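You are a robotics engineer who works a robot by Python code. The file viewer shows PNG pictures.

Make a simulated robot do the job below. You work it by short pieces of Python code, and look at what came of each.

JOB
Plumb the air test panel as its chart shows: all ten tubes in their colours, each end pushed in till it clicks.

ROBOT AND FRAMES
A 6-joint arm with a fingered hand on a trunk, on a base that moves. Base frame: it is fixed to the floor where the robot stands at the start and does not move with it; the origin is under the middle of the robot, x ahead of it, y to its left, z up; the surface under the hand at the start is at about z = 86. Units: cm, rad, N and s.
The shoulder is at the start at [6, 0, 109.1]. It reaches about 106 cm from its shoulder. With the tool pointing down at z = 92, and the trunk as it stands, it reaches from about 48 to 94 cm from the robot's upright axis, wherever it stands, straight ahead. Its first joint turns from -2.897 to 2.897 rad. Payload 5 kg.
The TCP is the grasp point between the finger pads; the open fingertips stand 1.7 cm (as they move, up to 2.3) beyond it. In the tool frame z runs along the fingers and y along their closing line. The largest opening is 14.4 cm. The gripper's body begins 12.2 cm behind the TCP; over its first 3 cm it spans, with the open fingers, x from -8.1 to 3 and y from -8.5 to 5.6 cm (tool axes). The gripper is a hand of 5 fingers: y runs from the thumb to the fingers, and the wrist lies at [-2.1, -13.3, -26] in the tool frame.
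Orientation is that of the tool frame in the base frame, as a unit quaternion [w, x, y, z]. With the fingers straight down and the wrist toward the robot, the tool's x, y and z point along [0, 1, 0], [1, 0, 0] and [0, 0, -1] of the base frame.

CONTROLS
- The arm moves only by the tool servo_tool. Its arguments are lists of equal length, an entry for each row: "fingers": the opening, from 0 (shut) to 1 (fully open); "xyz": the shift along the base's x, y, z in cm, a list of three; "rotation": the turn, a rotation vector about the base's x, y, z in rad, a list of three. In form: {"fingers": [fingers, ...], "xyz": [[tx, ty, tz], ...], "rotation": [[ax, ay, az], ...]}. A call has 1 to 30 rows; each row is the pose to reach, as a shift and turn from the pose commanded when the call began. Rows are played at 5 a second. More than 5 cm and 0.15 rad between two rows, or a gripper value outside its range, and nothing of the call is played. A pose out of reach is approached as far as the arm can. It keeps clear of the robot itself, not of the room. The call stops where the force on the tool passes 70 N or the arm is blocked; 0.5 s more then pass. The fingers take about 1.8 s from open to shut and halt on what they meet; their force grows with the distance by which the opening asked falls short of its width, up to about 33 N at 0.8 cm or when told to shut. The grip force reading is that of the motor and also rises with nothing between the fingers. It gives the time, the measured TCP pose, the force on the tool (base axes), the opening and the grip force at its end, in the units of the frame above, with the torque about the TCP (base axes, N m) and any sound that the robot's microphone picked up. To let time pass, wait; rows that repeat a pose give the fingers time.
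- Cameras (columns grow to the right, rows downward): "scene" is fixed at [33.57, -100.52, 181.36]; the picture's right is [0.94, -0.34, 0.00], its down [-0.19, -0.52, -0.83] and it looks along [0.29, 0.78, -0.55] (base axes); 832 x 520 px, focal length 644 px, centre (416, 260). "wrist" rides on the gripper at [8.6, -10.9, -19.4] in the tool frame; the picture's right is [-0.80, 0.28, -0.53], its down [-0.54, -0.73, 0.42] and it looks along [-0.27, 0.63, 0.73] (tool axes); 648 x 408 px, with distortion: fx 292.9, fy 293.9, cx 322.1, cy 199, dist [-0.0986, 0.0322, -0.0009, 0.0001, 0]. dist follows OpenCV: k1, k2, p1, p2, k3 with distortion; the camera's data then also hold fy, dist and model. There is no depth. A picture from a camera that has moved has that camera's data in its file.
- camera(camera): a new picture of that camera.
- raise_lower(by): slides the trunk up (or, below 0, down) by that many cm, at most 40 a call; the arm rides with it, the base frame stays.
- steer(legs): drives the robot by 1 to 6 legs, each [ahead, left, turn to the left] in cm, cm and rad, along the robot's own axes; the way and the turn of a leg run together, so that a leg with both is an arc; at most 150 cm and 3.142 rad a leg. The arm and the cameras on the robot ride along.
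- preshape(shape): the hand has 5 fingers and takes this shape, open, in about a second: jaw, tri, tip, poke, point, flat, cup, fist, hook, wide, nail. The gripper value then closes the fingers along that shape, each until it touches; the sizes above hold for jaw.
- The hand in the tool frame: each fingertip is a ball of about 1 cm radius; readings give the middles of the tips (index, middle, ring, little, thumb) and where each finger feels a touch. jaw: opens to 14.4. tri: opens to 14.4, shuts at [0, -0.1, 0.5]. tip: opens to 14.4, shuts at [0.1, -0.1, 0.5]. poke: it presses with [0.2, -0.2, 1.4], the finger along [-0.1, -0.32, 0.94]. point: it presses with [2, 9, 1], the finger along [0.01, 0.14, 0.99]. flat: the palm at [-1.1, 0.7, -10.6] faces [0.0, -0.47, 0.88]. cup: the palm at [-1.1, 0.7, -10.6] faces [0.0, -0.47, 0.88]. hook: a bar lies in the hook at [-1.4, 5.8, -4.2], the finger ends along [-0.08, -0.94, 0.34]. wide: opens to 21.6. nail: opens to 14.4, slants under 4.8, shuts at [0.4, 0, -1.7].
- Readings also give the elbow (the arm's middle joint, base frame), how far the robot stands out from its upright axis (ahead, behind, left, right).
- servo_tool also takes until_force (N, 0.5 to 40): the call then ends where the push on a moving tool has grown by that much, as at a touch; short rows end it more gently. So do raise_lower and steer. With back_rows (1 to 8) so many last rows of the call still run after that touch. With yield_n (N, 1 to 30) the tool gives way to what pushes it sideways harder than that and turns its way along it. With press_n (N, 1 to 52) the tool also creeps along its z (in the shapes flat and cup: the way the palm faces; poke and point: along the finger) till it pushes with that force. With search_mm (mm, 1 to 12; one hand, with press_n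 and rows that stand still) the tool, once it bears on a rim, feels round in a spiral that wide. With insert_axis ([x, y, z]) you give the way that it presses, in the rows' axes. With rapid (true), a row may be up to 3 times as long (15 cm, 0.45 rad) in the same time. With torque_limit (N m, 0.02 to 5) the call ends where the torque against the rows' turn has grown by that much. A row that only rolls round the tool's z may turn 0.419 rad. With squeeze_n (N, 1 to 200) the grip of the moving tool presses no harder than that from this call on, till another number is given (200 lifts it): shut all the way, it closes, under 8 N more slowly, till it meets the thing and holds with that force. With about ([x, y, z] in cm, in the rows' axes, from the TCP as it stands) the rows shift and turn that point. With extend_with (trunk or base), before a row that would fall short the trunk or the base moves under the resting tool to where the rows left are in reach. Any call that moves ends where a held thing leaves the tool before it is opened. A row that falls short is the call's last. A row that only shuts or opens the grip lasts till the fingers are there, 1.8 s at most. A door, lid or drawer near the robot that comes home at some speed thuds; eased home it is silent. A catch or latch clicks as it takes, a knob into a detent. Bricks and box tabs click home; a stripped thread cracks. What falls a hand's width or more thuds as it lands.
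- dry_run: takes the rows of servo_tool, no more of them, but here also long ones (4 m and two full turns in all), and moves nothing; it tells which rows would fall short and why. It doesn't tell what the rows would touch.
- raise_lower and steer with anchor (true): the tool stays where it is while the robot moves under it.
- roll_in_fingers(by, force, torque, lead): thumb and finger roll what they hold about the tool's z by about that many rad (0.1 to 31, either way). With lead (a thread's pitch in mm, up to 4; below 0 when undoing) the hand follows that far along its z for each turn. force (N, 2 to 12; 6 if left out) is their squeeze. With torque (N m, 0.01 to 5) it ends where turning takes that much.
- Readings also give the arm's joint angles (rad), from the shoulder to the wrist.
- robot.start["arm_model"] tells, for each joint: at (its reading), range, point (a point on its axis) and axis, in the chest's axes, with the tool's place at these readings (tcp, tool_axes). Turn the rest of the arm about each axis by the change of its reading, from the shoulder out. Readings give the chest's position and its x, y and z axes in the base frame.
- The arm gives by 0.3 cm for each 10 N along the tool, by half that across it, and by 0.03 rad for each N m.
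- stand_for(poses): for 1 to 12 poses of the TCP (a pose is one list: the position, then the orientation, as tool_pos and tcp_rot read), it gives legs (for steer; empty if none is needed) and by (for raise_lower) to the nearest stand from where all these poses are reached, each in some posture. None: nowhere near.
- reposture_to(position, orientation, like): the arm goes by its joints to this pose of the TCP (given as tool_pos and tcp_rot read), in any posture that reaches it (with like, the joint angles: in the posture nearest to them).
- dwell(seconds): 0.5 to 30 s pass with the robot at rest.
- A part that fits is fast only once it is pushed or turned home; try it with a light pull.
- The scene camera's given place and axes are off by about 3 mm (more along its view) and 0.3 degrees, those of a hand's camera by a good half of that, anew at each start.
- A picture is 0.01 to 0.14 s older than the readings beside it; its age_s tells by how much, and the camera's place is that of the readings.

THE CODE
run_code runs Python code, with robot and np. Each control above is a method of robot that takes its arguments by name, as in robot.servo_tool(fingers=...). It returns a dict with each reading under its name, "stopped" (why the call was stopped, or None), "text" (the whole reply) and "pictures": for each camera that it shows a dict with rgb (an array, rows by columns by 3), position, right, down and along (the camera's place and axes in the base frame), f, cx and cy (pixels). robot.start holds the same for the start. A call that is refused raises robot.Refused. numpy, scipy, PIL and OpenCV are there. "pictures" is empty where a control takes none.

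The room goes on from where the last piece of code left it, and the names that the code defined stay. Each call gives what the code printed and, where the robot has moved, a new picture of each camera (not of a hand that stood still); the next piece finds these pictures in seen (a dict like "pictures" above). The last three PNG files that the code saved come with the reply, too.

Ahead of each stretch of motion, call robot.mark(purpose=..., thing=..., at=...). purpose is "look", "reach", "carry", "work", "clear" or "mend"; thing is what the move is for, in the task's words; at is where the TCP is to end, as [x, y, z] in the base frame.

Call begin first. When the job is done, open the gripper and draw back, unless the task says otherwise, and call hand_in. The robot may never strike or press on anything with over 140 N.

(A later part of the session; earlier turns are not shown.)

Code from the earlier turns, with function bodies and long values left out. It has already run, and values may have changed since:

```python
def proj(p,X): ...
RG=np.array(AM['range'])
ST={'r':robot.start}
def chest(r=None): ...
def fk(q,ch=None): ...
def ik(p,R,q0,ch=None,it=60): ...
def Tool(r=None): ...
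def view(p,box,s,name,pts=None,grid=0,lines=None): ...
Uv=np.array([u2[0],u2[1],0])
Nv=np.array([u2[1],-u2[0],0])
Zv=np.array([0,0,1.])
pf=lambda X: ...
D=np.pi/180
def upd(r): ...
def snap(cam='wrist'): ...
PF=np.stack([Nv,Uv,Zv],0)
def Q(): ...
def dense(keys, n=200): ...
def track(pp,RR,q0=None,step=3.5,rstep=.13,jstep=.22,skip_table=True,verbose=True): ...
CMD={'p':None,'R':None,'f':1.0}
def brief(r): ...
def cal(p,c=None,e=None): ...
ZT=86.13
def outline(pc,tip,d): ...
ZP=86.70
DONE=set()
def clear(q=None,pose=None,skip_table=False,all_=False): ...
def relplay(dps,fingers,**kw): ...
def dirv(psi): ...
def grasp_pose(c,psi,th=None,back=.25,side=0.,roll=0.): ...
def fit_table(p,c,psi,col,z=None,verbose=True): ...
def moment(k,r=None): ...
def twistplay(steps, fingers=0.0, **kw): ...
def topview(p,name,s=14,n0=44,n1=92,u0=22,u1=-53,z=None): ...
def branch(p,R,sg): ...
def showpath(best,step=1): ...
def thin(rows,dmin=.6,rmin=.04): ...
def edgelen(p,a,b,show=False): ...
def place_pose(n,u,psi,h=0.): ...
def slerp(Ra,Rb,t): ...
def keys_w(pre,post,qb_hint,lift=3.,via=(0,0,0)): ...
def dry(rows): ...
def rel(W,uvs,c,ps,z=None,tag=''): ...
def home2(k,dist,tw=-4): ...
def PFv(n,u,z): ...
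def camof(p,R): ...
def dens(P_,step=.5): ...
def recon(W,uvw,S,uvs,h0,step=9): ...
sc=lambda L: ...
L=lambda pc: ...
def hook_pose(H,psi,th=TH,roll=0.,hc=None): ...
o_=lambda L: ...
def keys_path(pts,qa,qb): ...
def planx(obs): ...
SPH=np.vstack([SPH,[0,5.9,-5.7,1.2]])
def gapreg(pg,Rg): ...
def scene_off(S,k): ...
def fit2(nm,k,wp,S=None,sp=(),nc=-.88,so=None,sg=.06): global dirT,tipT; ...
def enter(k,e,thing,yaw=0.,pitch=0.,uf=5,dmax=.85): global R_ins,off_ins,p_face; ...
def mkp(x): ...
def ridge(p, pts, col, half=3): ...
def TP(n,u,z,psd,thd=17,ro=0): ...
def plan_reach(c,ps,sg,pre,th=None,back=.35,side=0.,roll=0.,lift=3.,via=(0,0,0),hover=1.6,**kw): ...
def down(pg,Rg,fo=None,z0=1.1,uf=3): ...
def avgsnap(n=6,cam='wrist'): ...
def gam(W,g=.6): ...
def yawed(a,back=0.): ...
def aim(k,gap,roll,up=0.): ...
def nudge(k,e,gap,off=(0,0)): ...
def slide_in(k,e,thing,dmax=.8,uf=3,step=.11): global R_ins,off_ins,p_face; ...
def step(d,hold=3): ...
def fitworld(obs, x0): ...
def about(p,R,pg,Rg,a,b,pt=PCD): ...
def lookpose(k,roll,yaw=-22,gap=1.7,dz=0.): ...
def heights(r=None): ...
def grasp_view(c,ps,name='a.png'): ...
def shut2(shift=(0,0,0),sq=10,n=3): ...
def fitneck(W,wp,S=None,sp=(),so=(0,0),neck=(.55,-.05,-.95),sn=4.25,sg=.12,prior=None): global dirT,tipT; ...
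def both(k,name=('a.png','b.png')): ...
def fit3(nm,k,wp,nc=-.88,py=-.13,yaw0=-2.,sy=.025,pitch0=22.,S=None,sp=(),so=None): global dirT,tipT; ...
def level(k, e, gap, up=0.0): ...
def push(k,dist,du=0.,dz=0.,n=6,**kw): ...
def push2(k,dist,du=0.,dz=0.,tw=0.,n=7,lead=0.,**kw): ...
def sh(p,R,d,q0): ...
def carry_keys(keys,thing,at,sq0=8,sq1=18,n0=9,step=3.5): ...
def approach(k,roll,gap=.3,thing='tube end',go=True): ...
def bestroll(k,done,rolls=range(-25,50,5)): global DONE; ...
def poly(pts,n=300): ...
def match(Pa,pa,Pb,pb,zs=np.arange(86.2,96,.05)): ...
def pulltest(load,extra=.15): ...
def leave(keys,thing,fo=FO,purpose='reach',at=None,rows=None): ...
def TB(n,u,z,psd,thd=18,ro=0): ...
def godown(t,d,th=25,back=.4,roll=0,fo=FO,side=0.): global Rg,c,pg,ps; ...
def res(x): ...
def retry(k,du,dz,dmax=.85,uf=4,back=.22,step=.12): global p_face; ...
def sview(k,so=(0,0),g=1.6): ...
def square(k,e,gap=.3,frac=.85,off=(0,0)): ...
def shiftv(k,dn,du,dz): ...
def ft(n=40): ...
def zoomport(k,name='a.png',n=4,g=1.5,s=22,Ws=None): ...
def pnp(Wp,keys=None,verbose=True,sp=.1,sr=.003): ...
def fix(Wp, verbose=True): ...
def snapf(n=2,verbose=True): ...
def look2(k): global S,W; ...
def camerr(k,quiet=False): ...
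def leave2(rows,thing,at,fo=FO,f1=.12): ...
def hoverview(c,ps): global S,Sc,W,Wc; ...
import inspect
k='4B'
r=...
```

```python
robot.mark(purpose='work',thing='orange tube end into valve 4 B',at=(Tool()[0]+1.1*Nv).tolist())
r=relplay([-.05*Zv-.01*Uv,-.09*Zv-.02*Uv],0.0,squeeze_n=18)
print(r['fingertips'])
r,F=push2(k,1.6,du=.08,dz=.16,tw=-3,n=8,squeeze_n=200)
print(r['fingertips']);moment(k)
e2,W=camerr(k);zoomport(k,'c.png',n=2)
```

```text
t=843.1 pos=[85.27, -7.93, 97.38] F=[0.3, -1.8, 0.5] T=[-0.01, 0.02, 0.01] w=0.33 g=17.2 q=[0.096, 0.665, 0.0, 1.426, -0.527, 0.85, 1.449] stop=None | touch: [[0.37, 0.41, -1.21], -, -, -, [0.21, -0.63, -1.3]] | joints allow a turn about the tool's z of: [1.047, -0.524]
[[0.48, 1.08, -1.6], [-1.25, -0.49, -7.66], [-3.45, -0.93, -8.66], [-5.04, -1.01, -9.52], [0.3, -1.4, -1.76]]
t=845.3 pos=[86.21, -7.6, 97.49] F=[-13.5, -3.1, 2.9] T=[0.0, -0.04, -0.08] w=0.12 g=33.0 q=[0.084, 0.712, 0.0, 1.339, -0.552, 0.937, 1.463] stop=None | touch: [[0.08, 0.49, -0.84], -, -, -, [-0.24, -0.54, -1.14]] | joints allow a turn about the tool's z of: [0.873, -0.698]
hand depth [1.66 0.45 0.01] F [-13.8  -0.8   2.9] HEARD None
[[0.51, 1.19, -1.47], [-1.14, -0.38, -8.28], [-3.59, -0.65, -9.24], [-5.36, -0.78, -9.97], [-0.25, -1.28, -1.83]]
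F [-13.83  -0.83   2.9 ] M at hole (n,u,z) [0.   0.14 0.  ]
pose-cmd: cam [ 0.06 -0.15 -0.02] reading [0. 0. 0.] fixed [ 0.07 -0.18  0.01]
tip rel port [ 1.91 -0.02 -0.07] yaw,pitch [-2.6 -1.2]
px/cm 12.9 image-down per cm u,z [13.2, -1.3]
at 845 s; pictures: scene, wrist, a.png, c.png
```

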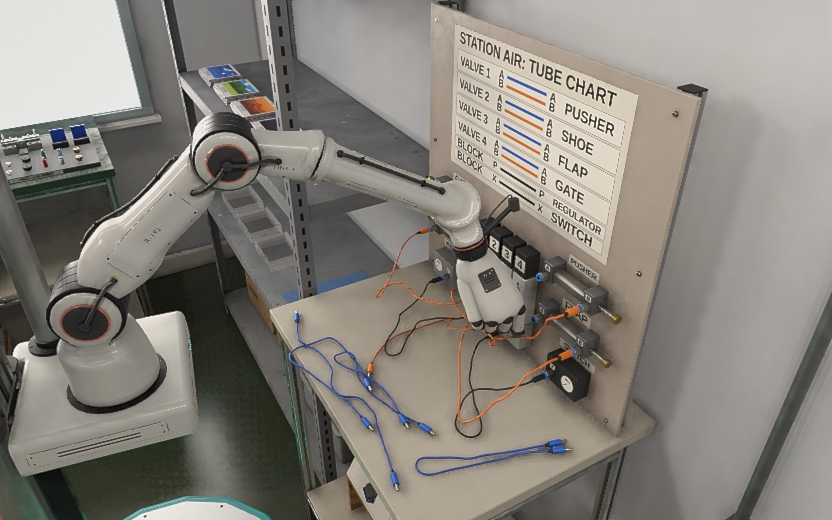

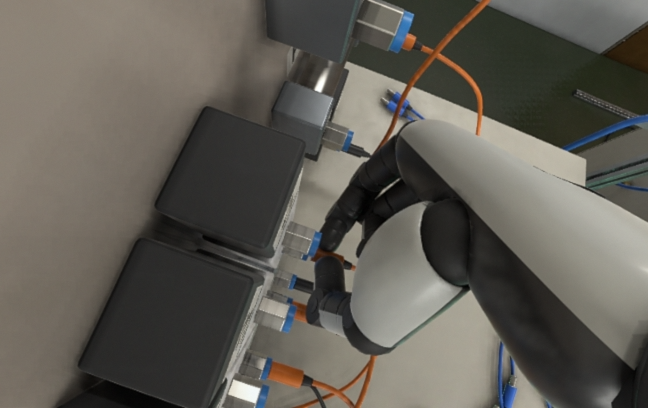

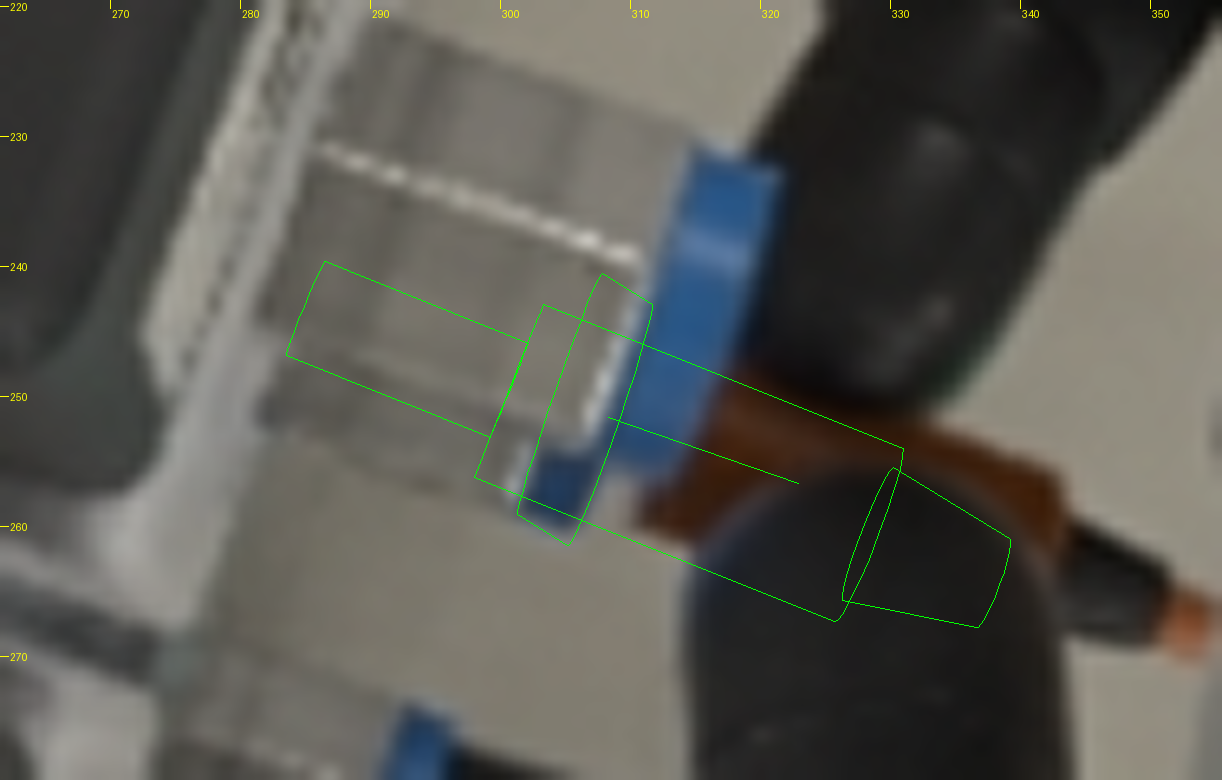

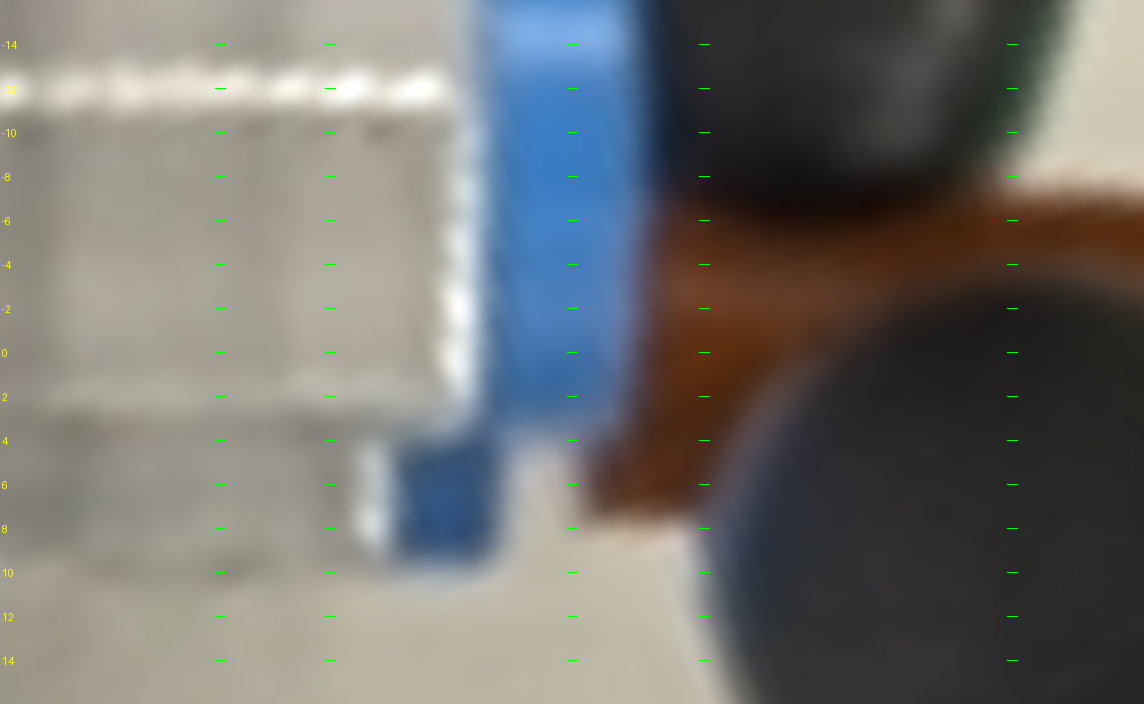

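```python
r,F=push2(k,.6,du=.0,dz=.25,tw=0,n=4)
print(r['fingertips']);moment(k)
e2,W=camerr(k);zoomport(k,'c.png',n=2)
```

```text
t=846.3 pos=[86.56, -7.68, 97.63] F=[-21.9, -3.3, 0.0] T=[0.0, -0.12, -0.17] w=0.12 g=32.9 q=[0.08, 0.723, 0.0, 1.319, -0.559, 0.955, 1.468] stop=None | touch: [[0.29, 0.48, -0.8], -, -, -, [-0.21, -0.51, -1.12]] | joints allow a turn about the tool's z of: [0.698, -0.698] | heard: snap
hand depth [1.99 0.31 0.15] F [-22.1   0.4   0. ] HEARD snap
[[0.35, 1.18, -1.49], [-1.14, -0.38, -8.28], [-3.48, -0.55, -9.36], [-5.27, -0.86, -9.99], [-0.17, -1.25, -1.91]]
F [-22.14   0.35   0.  ] M at hole (n,u,z) [-0.02  0.07 -0.09]
pose-cmd: cam [-0.06  0.09 -0.11] reading [0. 0. 0.] fixed [ 0.02 -0.03 -0.12]
tip rel port [ 2.18 -0.02 -0.06] yaw,pitch [-2.9 -1.3]
px/cm 12.9 image-down per cm u,z [13.1, -1.4]
at 846 s; pictures: scene, wrist, a.png, c.png
```

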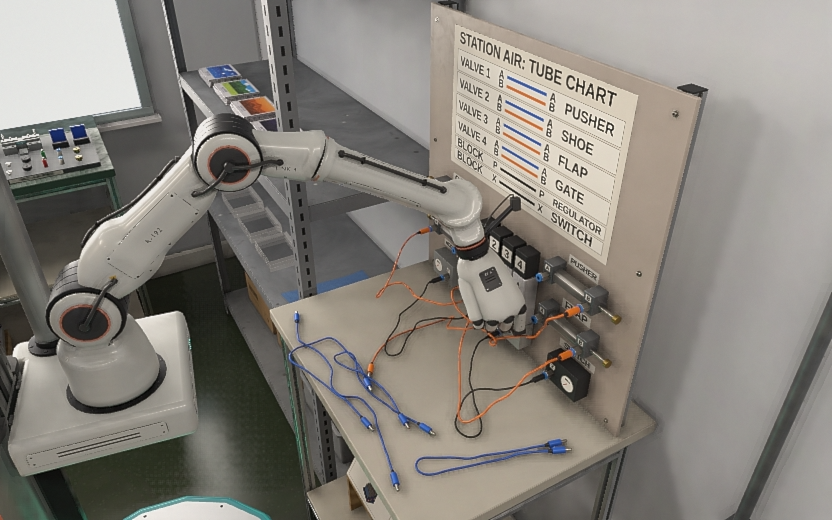

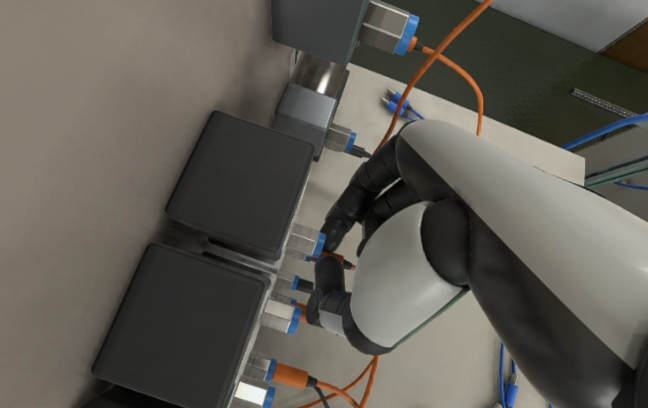

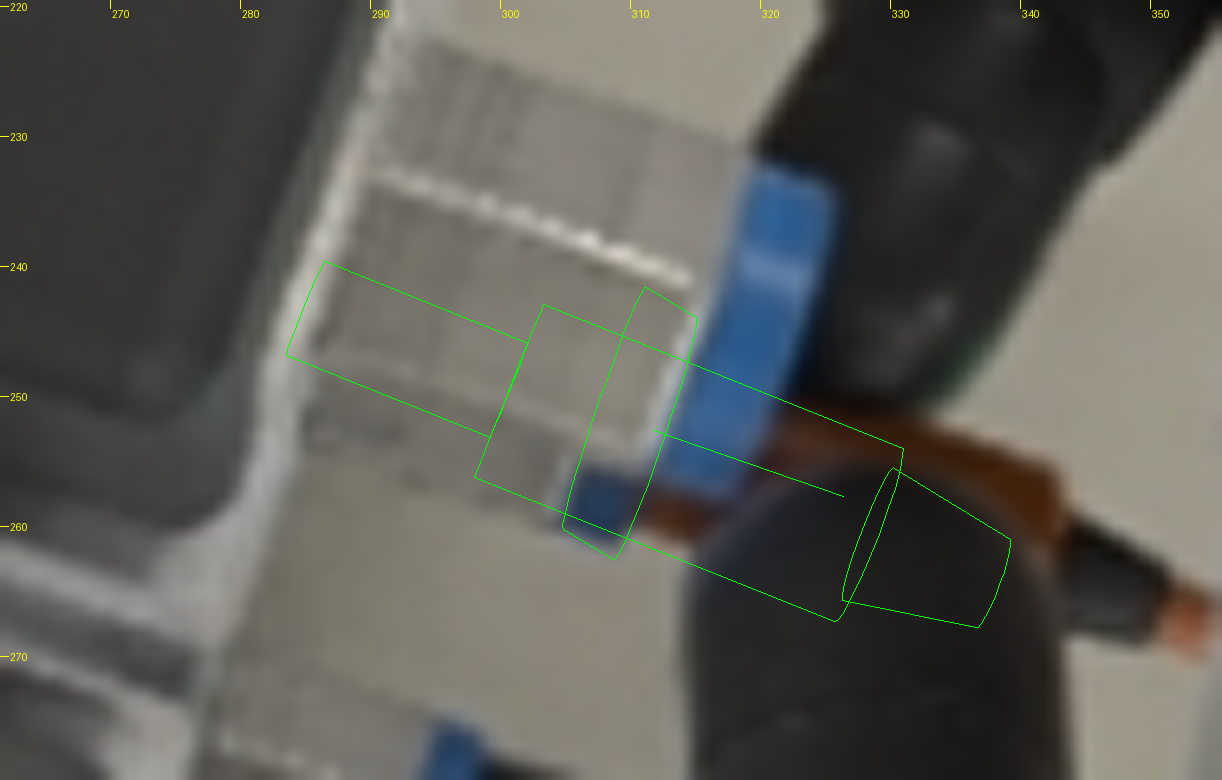

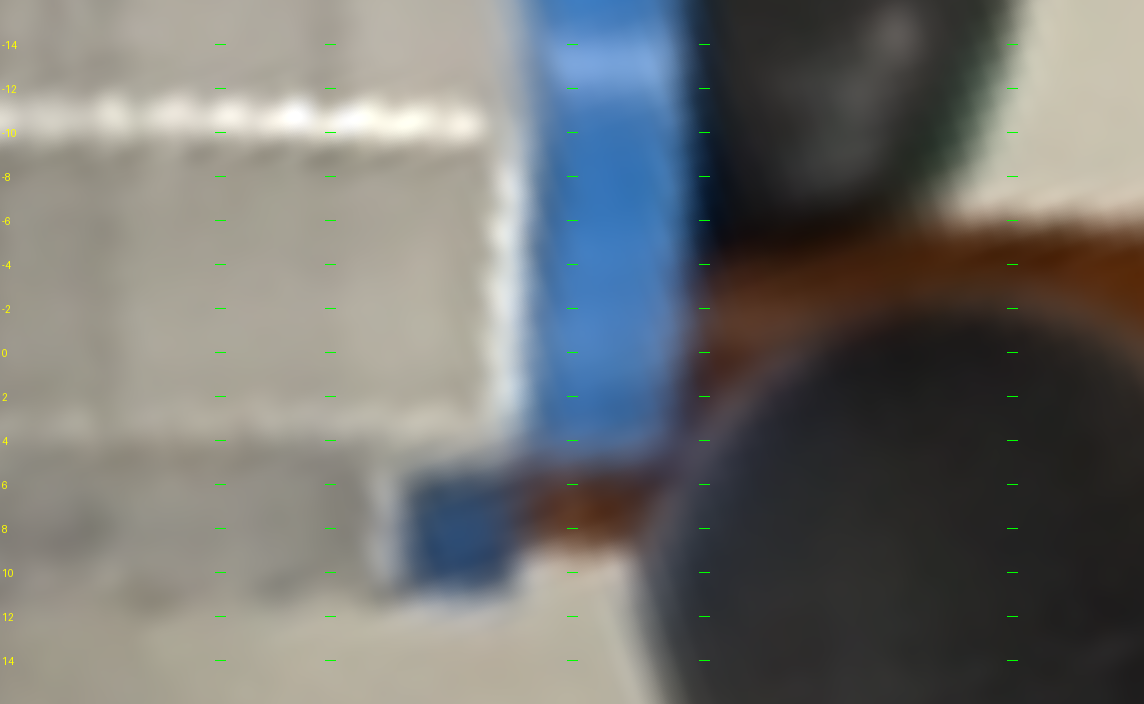

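```python
DONE.add(k)
F=pulltest(22,extra=.2)
e2,W=camerr(k)
S=snap('scene');topview(S,'b.png');view(S,(270,270,560,470),5,'c.png',None,20)
```

```text
t=847.2 pos=[86.41, -7.49, 97.71] F=[7.8, -2.0, -3.0] T=[0.02, 0.13, 0.0] w=0.11 g=32.7 q=[0.082, 0.7, 0.0, 1.353, -0.555, 0.929, 1.475] stop=None | touch: [[0.38, 0.52, -0.95], -, -, -, [-0.19, -0.5, -1.02]] | joints allow a turn about the tool's z of: [0.873, -0.698]
pull F [ 7.4 -3.3 -3. ] None
pose-cmd: cam [-0.01 -0.12 -0.01] reading [0. 0. 0.] fixed [-0.01 -0.19 -0.09]
tip rel port [2.04 0.05 0.06] yaw,pitch [-2.6 -1. ]
at 847 s; pictures: scene, wrist, a.png, b.png, c.png
```

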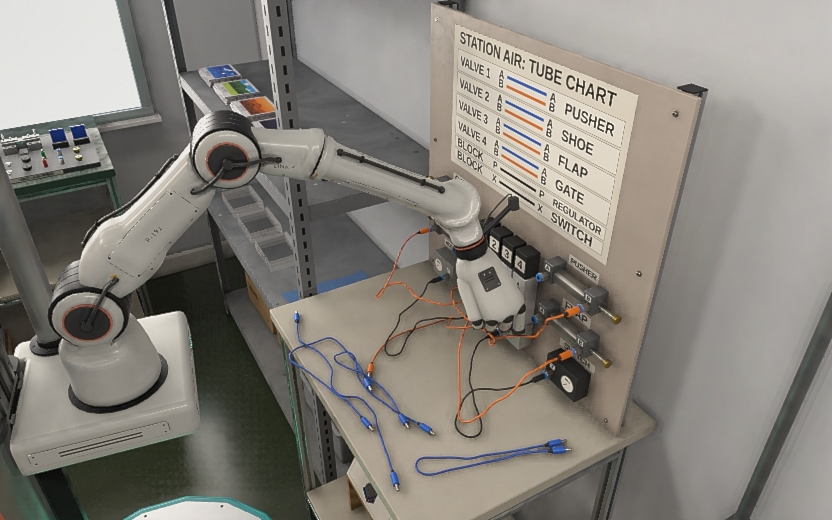

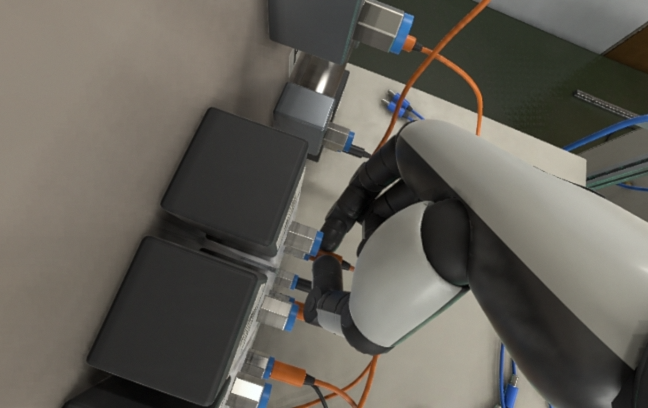

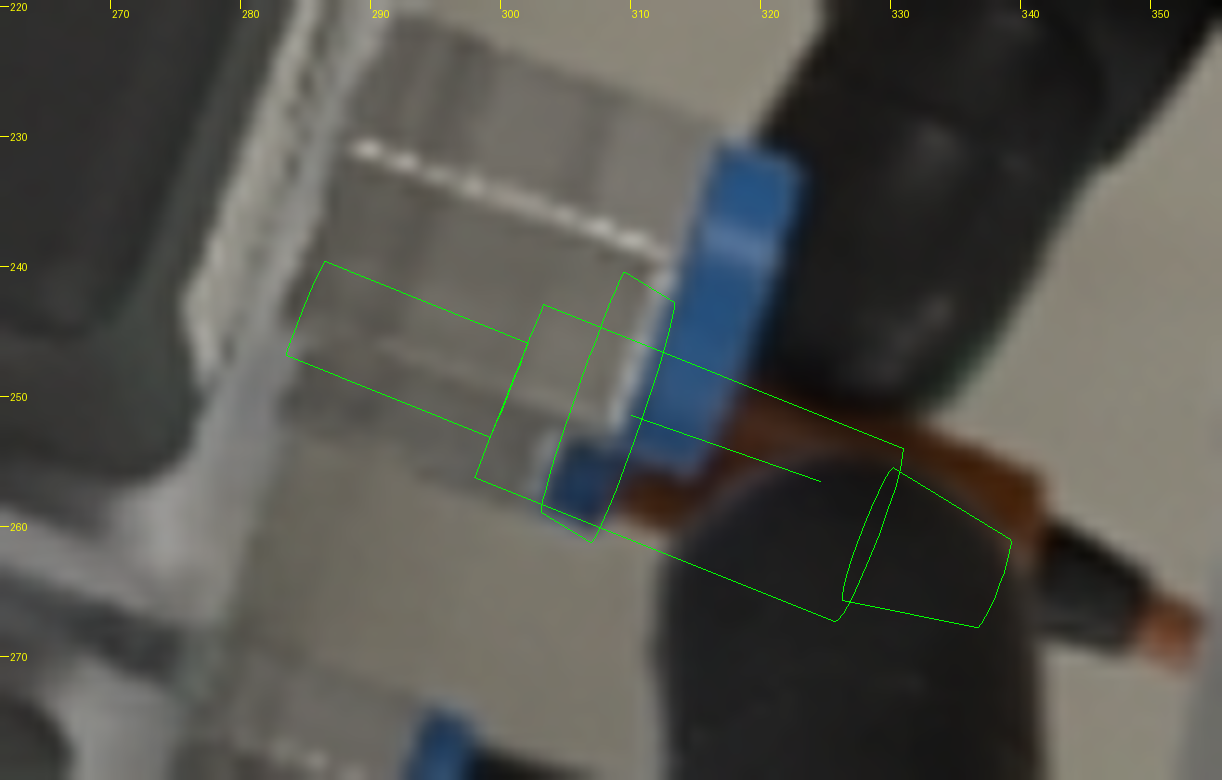

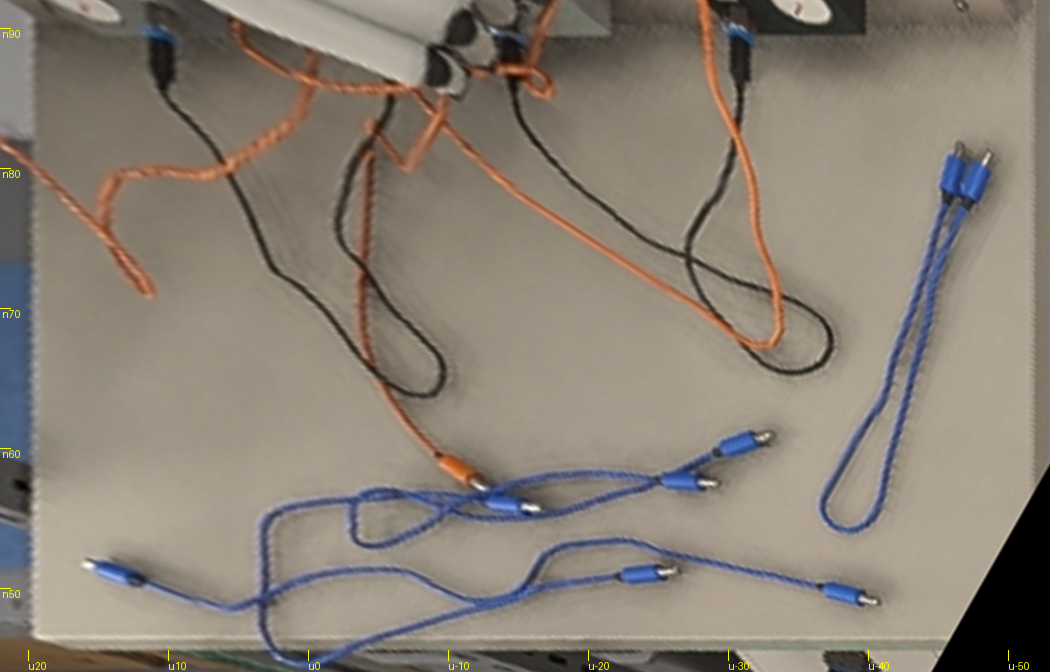

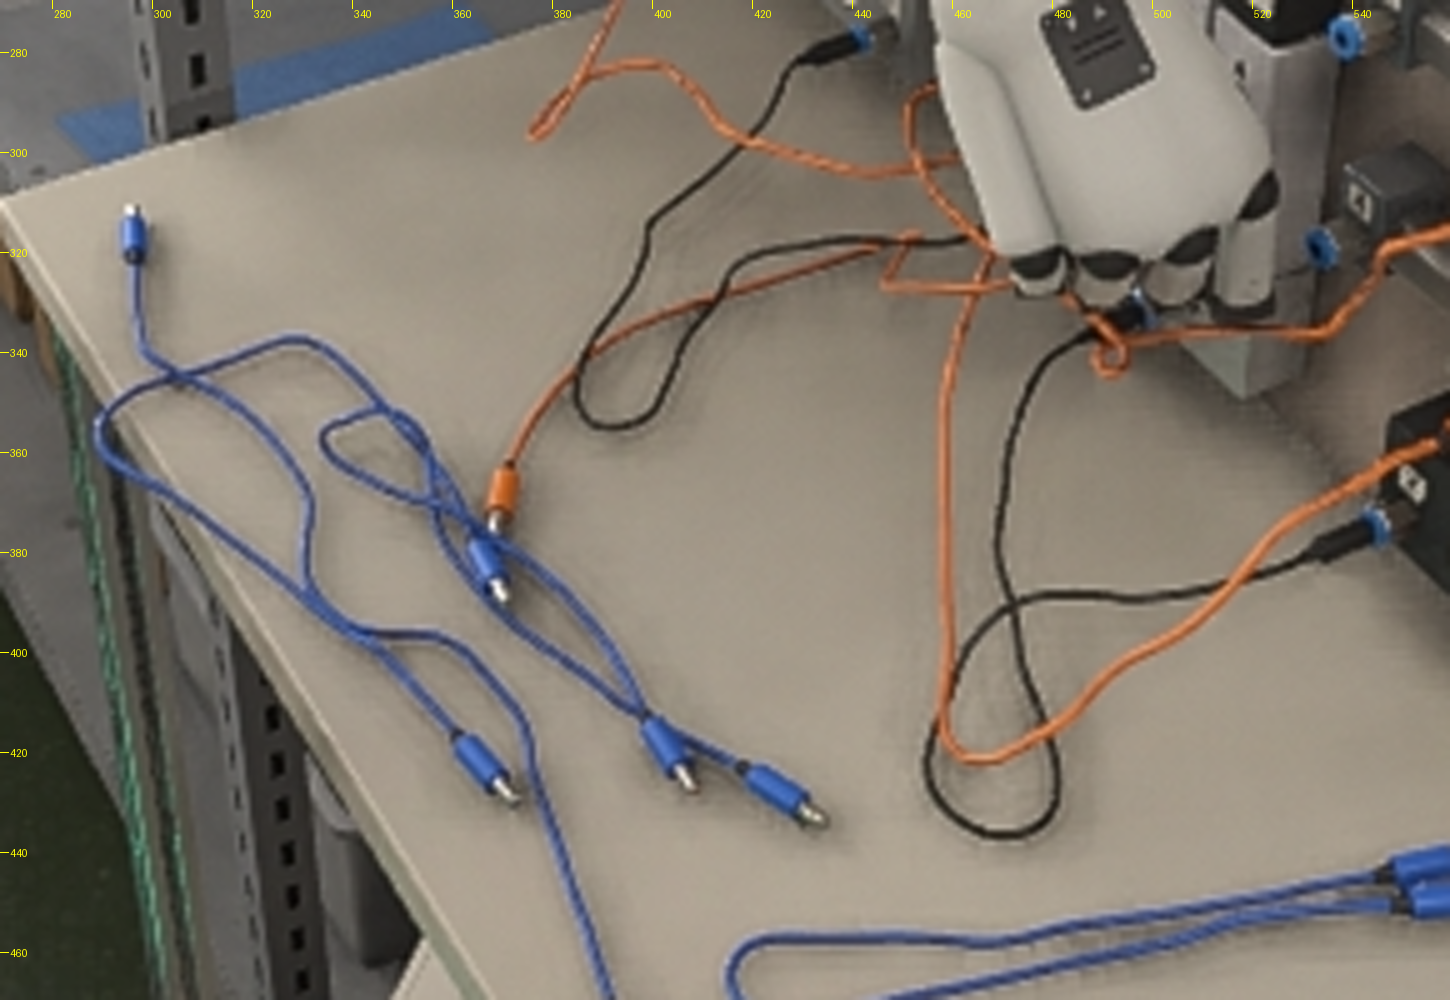

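```python
Ss=[snap('scene') for i in range(4)];S=dict(Ss[0]);S['rgb']=np.mean([s['rgb'] for s in Ss],0).round().astype(np.uint8)
c,ps=fit_table(S,PFv(58.5,-10.7,ZP),-118*D,'orange')
topview(S,'a.png',s=50,n0=52,n1=68,u0=0,u1=-20,z=ZT+.25)
Sc=cal(S);u=proj(Sc,c);view(S,(u[0]-30,u[1]-25,u[0]+25,u[1]+30),18,'b.png',None,5,outline(Sc,c+2.45*dirv(ps),dirv(ps)))
```

```text
plug [59.47 -1.04 86.7 ] nuz [ 58.49 -10.81  86.7 ] psi -115.8 corr 0.900
at 847 s; pictures: a.png, b.png
```

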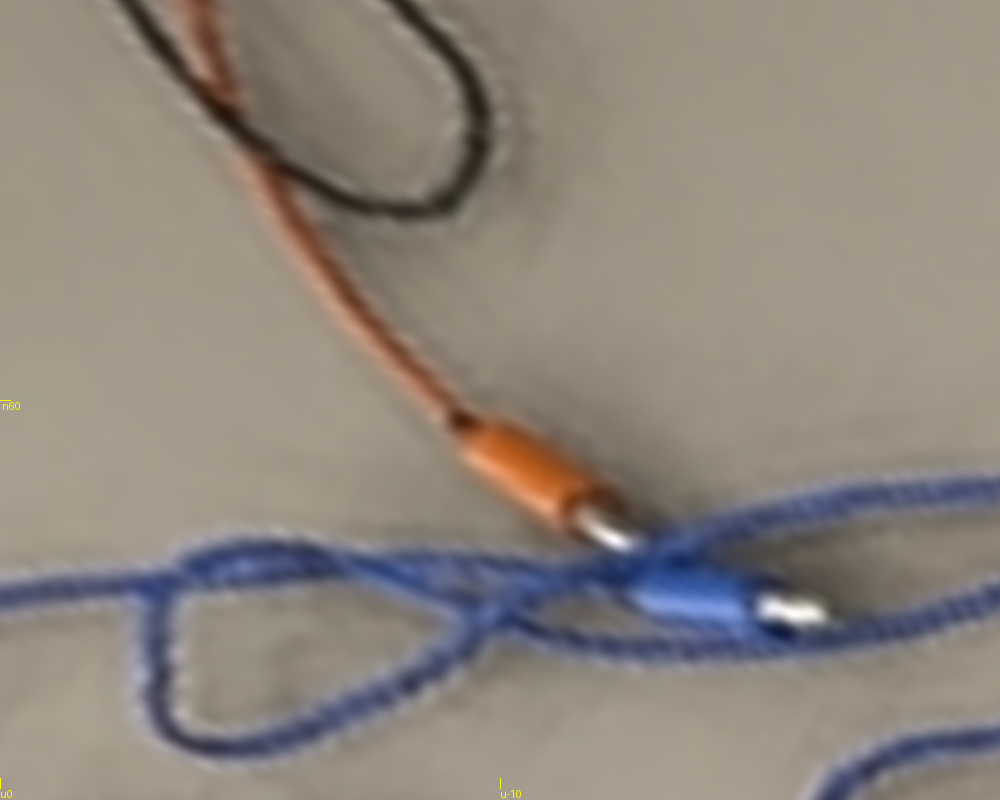

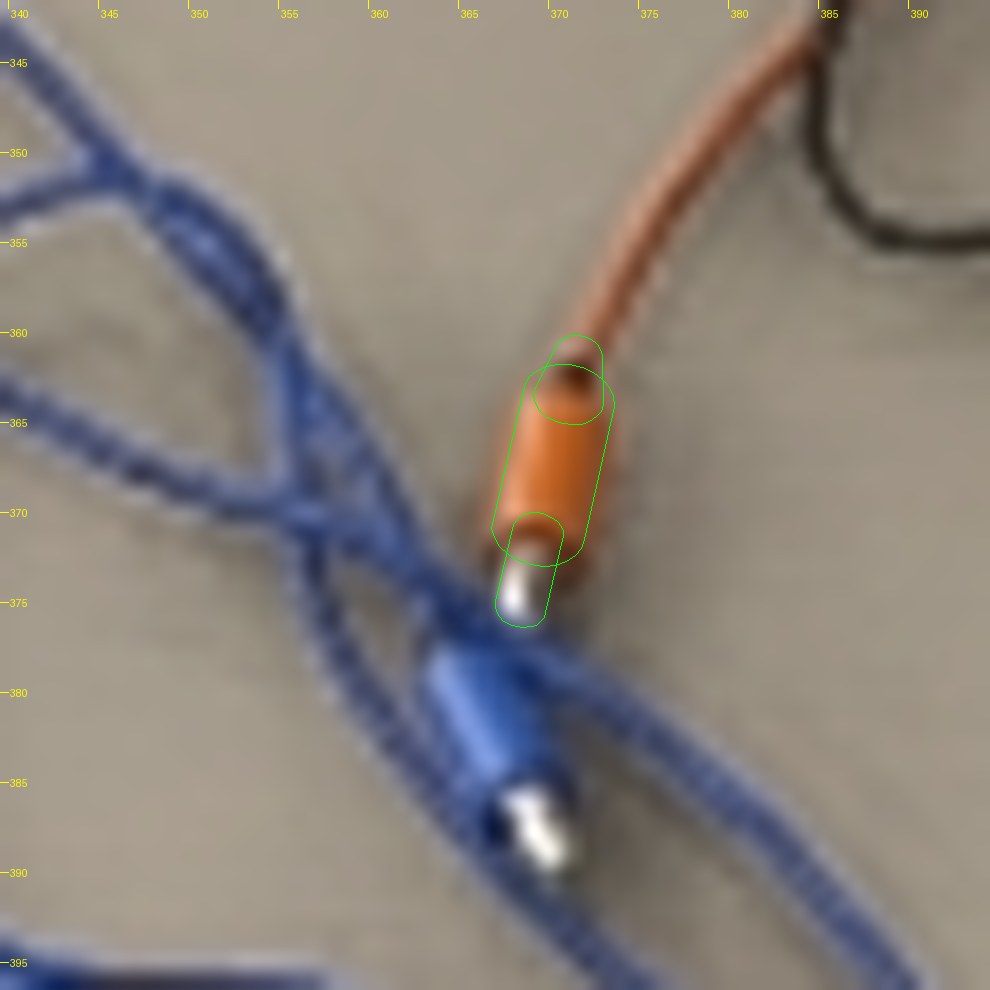

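```python
c=PFv(58.45,-10.9,ZP);ps=-116*D
p,R=Tool();zt=R[:,2]
pg,Rg=grasp_pose(c,ps,25*D,back=.4)
keys=[(p,R),(p-1.3*zt-.4*Nv,R),(p-2.8*zt-2.5*Nv,R),TP(76,-22.5,106.5,-2,22,18),TP(67,-20,107,-35,23,10),TP(60,-14,100,-80,25,2),TP(58.7,-10.8,93,-110,25),(pg+[0,0,3.2],Rg),(pg+[0,0,2.2],Rg)]
rows,info=track(*dense(keys),step=3.5)
pp,RR=dense(keys);q=Q()
for i in list(range(0,200,12))+[199]:
    q=ik(pp[i],RR[i],q)[0];w=pp[i]+RR[i]@SPH[13,:3];cm=pp[i]+RR[i]@SPH[14,:3];print(pf(pp[i]).round(1),'wrist',pf(w).round(0),'cam',pf(cm).round(0),q[4:].round(2),clear(q,skip_table=True,all_=True)[:2])
print(clear(ik(pg,Rg,q)[0],skip_table=True,all_=True))
```

```text
{'ok': True, 'n': 22, 'lim': -0.14, 'minj6': 0.91, 'clear': (0.8, '4B:idx'), 'qend': array([-0.08,  0.94,  0.  ,  1.31, -0.66,  2.02,  3.15])}
[ 84.  -21.6  97.7] wrist [ 74. -18. 125.] cam [ 86. -19. 122.] [-0.56  0.93  1.48] [(1.1, '3A:thb2'), (1.1, 'flapA:kn1')]
[ 80.7 -22.6 100.1] wrist [ 71. -19. 127.] cam [ 83. -20. 124.] [-0.54  0.91  1.45] [(2.4, '4B:idx'), (3.8, '4A:thb')]
[ 77.8 -22.6 103.8] wrist [ 67. -17. 130.] cam [ 79. -20. 128.] [-0.63  0.92  1.59] [(6.8, '4A:thb'), (6.8, '4B:idx')]
[ 75.2 -22.3 105.5] wrist [ 65. -14. 132.] cam [ 77. -18. 130.] [-0.77  0.97  1.81] [(9.6, '4A:thb'), (9.9, '3A:thb2')]
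[ 72.7 -21.8 105.7] wrist [ 64. -11. 132.] cam [ 75. -17. 130.] [-0.88  1.06  1.99] [(11.6, '3A:thb2'), (11.9, '4A:thb')]
[ 70.4 -21.2 105.9] wrist [ 64.  -9. 132.] cam [ 74. -16. 129.] [-0.96  1.19  2.15] [(13.2, '3A:thb2'), (13.5, '2A:thb2')]
[ 68.2 -20.6 105.9] wrist [ 64.  -6. 131.] cam [ 73. -16. 129.] [-1.02  1.34  2.26] [(14.5, '3A:thb2'), (14.5, '3B:thb2')]
[ 66.4 -19.9 105.9] wrist [ 65.  -5. 131.] cam [ 72. -15. 129.] [-1.06  1.48  2.35] [(15.4, '3B:thb2'), (15.5, '2B:thb2')]
[ 64.7 -19.1 105.3] wrist [ 66.  -3. 130.] cam [ 72. -14. 128.] [-1.08  1.61  2.42] [(15.9, '2B:thb2'), (15.9, '3B:thb2')]
[ 63.1 -17.9 104.1] wrist [ 67.  -2. 128.] cam [ 71. -14. 127.] [-1.08  1.73  2.5 ] [(16.0, '2B:thb2'), (16.2, '3B:thb2')]
[ 61.7 -16.7 102.6] wrist [ 69.  -1. 126.] cam [ 71. -14. 125.] [-1.07  1.83  2.58] [(14.9, 'parts:wrist'), (15.0, 'gateA:wrist')]
[ 60.6 -15.4 100.8] wrist [ 70.  -1. 124.] cam [ 70. -13. 123.] [-1.04  1.92  2.66] [(12.5, 'gateA:wrist'), (12.5, 'parts:wrist')]
[ 59.8 -14.3  99.1] wrist [ 72.  -1. 122.] cam [ 70. -14. 121.] [-1.    1.99  2.74] [(10.1, 'gateA:wrist'), (10.3, 'parts:wrist')]
[ 59.2 -13.3  97.5] wrist [ 73.  -2. 120.] cam [ 70. -14. 119.] [-0.95  2.05  2.81] [(7.9, 'gateA:wrist'), (8.3, 'parts:wrist')]
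[ 58.7 -12.2  95.8] wrist [ 75.  -3. 119.] cam [ 69. -15. 118.] [-0.89  2.09  2.89] [(6.0, 'gateA:wrist'), (6.5, 'parts:wrist')]
[ 58.4 -11.3  93.6] wrist [ 76.  -5. 116.] cam [ 69. -15. 115.] [-0.81  2.1   2.98] [(4.6, 'gateA:wrist'), (5.2, 'parts:wrist')]
[ 58.3 -10.8  90.5] wrist [ 77.  -7. 113.] cam [ 68. -17. 112.] [-0.7   2.07  3.1 ] [(4.4, 'gateA:wrist'), (4.5, 'parts:wrist')]
[ 58.3 -10.7  87.9] wrist [ 77.  -8. 111.] cam [ 68. -17. 110.] [-0.66  2.02  3.15] [(3.5, 'table:thb2'), (4.4, 'parts:wrist')]
[(1.3, 'table:thb2'), (3.4, '1A:wrist'), (4.4, 'parts:wrist'), (4.6, '2A:wrist')]
at 847 s; pictures: none, as the robot has not moved
```

```python
print(RG)
for th in (18,21,25):
  for psd in (-104,-108,-112,-116):
    pg,Rg=grasp_pose(c,psd*D,th*D,back=.4);qq=ik(pg,Rg,q)[0];print(th,psd,qq.round(2),clear(qq,skip_table=True,all_=True)[:2])
pg,Rg=grasp_pose(c,-116*D,25*D,back=.4);qb=branch(pg,Rg,-1);print(qb,clear(qb,skip_table=True,all_=True))
```

```text
[[-2.86  2.86]
 [-1.47  2.06]
 [ 0.    0.  ]
 [ 0.03  2.57]
 [-2.86  2.86]
 [-2.86  2.86]
 [-3.    3.  ]]
18 -104 [-0.09  0.9   0.    1.41 -0.62  1.85  3.01] [(1.4, 'table:thb2'), (6.1, '1A:wrist')]
18 -108 [-0.08  0.91  0.    1.4  -0.59  1.86  3.05] [(1.4, 'table:thb2'), (5.7, '1A:wrist')]
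18 -112 [-0.06  0.92  0.    1.38 -0.56  1.87  3.08] [(1.4, 'table:thb2'), (5.5, '1A:wrist')]
18 -116 [-0.04  0.92  0.    1.37 -0.53  1.88  3.12] [(1.4, 'table:thb2'), (5.4, '1A:wrist')]
21 -104 [-0.11  0.92  0.    1.39 -0.66  1.88  3.04] [(1.3, 'table:thb2'), (5.4, 'gateA:wrist')]
21 -108 [-0.09  0.93  0.    1.37 -0.63  1.9   3.07] [(1.3, 'table:thb2'), (5.1, '1A:wrist')]
21 -112 [-0.08  0.94  0.    1.36 -0.61  1.91  3.11] [(1.3, 'table:thb2'), (4.7, '1A:wrist')]
21 -116 [-0.06  0.95  0.    1.34 -0.58  1.92  3.14] [(1.3, 'table:thb2'), (4.5, '1A:wrist')]
25 -104 [-0.13  0.95  0.    1.36 -0.72  1.93  3.08] [(1.3, 'table:thb2'), (4.7, 'gateA:wrist')]
25 -108 [-0.12  0.96  0.    1.34 -0.69  1.95  3.11] [(1.3, 'table:thb2'), (4.4, '1A:wrist')]
25 -112 [-0.1   0.97  0.    1.32 -0.66  1.96  3.14] [(1.3, 'table:thb2'), (3.8, '1A:wrist')]
25 -116 [-0.08  0.98  0.    1.3  -0.64  1.98  3.17] [(1.3, 'table:thb2'), (3.4, '1A:wrist')]
[-0.08  0.98  0.    1.3  -2.48 -1.98  1.32] [(1.3, 'table:thb2'), (3.4, '1A:wrist'), (4.4, 'parts:wrist'), (4.6, '2A:wrist')]
at 847 s; pictures: none, as the robot has not moved
```

```python
pg,Rg=grasp_pose(c,-112*D,22*D,back=.4)
for dz in (-15,-10,-5,0,5):
  for dx,dy in ((0,0),(-5,0),(-10,0),(0,-10),(0,10)):
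    qq,er=ik(pg-[dx,dy,dz],Rg,q);print(dz,dx,dy,qq.round(2),round(er,4))
for ro in (-8,8):
    pg,Rg=grasp_pose(c,-112*D,22*D,back=.4,roll=ro*D);print(ro,ik(pg,Rg,q)[0])
```

```text
-15 0 0 [-0.08  0.72  0.    1.34 -0.83  2.28  2.91] 0.0
-15 -5 0 [-0.08  0.88  0.    1.07 -0.98  2.5   2.75] 0.0
-15 -10 0 [-0.07  1.09  0.    0.68 -1.53  3.1   2.2 ] 0.006
-15 0 -10 [-0.23  0.77  0.    1.26 -0.75  2.33  3.02] 0.0
-15 0 10 [ 0.07  0.72  0.    1.34 -0.93  2.27  2.77] 0.0
-10 0 0 [-0.08  0.79  0.    1.36 -0.74  2.14  2.99] 0.0
-10 -5 0 [-0.08  0.94  0.    1.1  -0.87  2.34  2.86] 0.0
-10 -10 0 [-0.07  1.14  0.    0.72 -1.16  2.71  2.57] 0.0
-10 0 -10 [-0.23  0.83  0.    1.29 -0.66  2.19  3.1 ] 0.0
-10 0 10 [ 0.07  0.78  0.    1.37 -0.84  2.13  2.87] 0.0
-5 0 0 [-0.08  0.86  0.    1.37 -0.67  2.02  3.06] 0.0
-5 -5 0 [-0.08  1.01  0.    1.1  -0.79  2.21  2.95] 0.0
-5 -10 0 [-0.07  1.21  0.    0.72 -1.02  2.54  2.71] 0.0
-5 0 -10 [-0.23  0.9   0.    1.29 -0.59  2.07  3.16] 0.0
-5 0 10 [ 0.07  0.86  0.    1.37 -0.77  2.01  2.94] 0.0
0 0 0 [-0.08  0.95  0.    1.35 -0.62  1.92  3.11] 0.0
0 -5 0 [-0.08  1.09  0.    1.08 -0.73  2.11  3.01] 0.0
0 -10 0 [-0.07  1.29  0.    0.69 -0.94  2.43  2.79] 0.0
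0 0 -10 [-0.23  0.99  0.    1.27 -0.54  1.97  3.21] 0.0
0 0 10 [ 0.07  0.95  0.    1.35 -0.72  1.91  3.  ] 0.0
5 0 0 [-0.08  1.05  0.    1.31 -0.58  1.84  3.16] 0.0
5 -5 0 [-0.08  1.18  0.    1.04 -0.68  2.04  3.05] 0.0
5 -10 0 [-0.07  1.4   0.    0.61 -0.9   2.37  2.84] 0.0
5 0 -10 [-0.23  1.08  0.    1.23 -0.5   1.89  3.24] 0.0
5 0 10 [ 0.07  1.04  0.    1.31 -0.68  1.83  3.05] 0.0
-8 [-0.06  1.06  0.    1.2  -0.73  2.17  2.92]
8 [-0.1   0.85  0.    1.49 -0.55  1.7   3.28]
at 847 s; pictures: none, as the robot has not moved
```

```python
print([ (k_,v) for k_,v in ST['r'].items() if k_ not in('text','pictures')]);print(robot.start['text'][:1500])
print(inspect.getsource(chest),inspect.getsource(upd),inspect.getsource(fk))
q0=Q()
for dz in (0,-12):
  for kk,ro in (('gateB',20),('gateA',10),('shoeA',15),('3A',10),('2A',-10),('flapA',-5),('pushA',0)):
    out=[]
    for pe,Re in (lookpose(kk,ro,yaw=-24,gap=4),aim(kk,-1.9,ro)):
        qq,er=ik(pe-[0,0,dz],Re,q0);out+=[qq.round(2),round(er,3)]
    print(dz,kk,*out)
```

```text
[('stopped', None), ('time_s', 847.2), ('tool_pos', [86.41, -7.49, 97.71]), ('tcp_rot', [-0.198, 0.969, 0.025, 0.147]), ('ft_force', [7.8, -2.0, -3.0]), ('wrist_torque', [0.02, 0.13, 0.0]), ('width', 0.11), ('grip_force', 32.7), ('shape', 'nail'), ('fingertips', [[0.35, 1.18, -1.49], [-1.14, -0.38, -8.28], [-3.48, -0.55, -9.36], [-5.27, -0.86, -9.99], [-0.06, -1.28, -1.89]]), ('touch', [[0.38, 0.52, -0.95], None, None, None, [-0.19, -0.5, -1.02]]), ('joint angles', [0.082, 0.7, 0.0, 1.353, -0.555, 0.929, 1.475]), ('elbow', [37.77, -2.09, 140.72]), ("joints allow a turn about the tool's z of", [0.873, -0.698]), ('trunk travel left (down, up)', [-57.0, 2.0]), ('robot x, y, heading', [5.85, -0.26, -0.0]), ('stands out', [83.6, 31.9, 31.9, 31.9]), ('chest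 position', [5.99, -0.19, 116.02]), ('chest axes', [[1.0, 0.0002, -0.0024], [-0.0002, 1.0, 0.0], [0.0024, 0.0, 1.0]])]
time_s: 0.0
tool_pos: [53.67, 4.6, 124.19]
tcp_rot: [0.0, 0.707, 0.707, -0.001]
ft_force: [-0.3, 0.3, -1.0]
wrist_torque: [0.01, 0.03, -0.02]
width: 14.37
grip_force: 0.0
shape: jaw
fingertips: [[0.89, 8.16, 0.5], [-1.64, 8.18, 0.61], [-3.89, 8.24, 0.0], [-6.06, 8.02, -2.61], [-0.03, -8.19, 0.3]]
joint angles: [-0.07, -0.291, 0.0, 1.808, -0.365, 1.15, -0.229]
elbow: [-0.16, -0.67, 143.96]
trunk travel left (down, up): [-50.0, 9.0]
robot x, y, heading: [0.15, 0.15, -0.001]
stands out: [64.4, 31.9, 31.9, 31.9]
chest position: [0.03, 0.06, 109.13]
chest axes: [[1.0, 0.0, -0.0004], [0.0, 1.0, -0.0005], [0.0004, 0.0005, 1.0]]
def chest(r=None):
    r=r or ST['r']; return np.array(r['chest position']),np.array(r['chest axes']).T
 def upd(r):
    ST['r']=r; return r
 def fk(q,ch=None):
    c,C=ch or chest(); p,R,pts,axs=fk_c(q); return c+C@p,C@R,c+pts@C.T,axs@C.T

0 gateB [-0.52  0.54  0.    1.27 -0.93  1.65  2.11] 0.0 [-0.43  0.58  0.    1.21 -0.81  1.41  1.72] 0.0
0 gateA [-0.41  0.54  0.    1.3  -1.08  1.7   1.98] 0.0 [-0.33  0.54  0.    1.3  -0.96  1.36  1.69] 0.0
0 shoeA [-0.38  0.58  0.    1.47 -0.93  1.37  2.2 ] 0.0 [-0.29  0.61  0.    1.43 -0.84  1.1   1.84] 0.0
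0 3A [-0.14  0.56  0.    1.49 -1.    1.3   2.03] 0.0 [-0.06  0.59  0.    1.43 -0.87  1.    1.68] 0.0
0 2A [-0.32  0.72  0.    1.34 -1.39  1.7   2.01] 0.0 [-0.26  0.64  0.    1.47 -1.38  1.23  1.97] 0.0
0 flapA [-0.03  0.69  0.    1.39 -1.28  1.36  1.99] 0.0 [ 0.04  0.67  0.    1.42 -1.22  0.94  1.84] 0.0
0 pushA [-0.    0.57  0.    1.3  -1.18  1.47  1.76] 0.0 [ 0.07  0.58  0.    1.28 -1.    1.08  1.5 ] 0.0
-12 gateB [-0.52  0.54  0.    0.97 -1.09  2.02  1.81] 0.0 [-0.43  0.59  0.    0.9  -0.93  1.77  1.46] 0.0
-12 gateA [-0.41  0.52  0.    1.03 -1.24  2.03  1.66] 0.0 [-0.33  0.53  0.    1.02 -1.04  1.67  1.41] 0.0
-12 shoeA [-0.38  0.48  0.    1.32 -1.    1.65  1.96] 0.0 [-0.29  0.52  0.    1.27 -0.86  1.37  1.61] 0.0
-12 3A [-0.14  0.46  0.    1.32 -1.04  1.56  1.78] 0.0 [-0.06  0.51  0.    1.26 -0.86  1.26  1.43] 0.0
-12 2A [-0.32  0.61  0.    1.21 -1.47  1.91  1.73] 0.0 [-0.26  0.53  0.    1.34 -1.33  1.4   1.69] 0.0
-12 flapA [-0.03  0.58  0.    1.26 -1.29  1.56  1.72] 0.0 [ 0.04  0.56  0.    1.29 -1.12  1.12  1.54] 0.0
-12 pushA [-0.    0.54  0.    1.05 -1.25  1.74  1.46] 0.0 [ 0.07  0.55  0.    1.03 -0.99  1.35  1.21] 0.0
at 847 s; pictures: none, as the robot has not moved
```

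```python
p,R=Tool();zt=R[:,2]
pg,Rg=grasp_pose(c,-111*D,22*D,back=.4)
keys=[(p,R),(p-1.3*zt-.4*Nv,R),(p-2.8*zt-2.5*Nv,R),TP(76,-22.5,106.5,-2,22,18),TP(67,-20,107,-38,22,10),TP(60.3,-13.5,105,-85,22,2),(pg+[0,0,14.3],Rg)]
rows,info=track(*dense(keys),step=3.5)
assert info['ok'] and info['lim']>.03
r=leave2(rows,'other end of the orange tube',pg,fo=.12,f1=.12)
if not r['stopped']:
    r=upd(robot.raise_lower(by=-12));CMD['p']=None;print(brief(r),r['trunk travel left (down, up)'])
    hoverview(c,ps)
```

```text
{'ok': True, 'n': 21, 'lim': 0.09, 'minj6': 0.91, 'clear': (0.7, '4B:idx'), 'qend': array([-0.09,  0.73,  0.  ,  1.35, -0.82,  2.26,  2.91])}
t=855.4 pos=[58.86, -0.95, 100.01] F=[0.3, -0.1, -0.1] T=[0.0, 0.0, 0.0] w=1.85 g=0.0 q=[-0.084, 0.719, 0.0, 1.361, -0.822, 2.26, 2.904] stop=None | joints allow a turn about the tool's z of: [0.0, -3.665]
t=857.5 pos=[58.88, -0.98, 88.12] F=[0.1, 0.5, 0.3] T=[-0.05, 0.04, 0.01] w=1.85 g=0.1 q=[-0.082, 0.717, 0.0, 1.363, -0.819, 2.26, 2.908] stop=None |  [-45.0, 14.0]
at 857 s; pictures: scene, wrist, a.png, b.png
```

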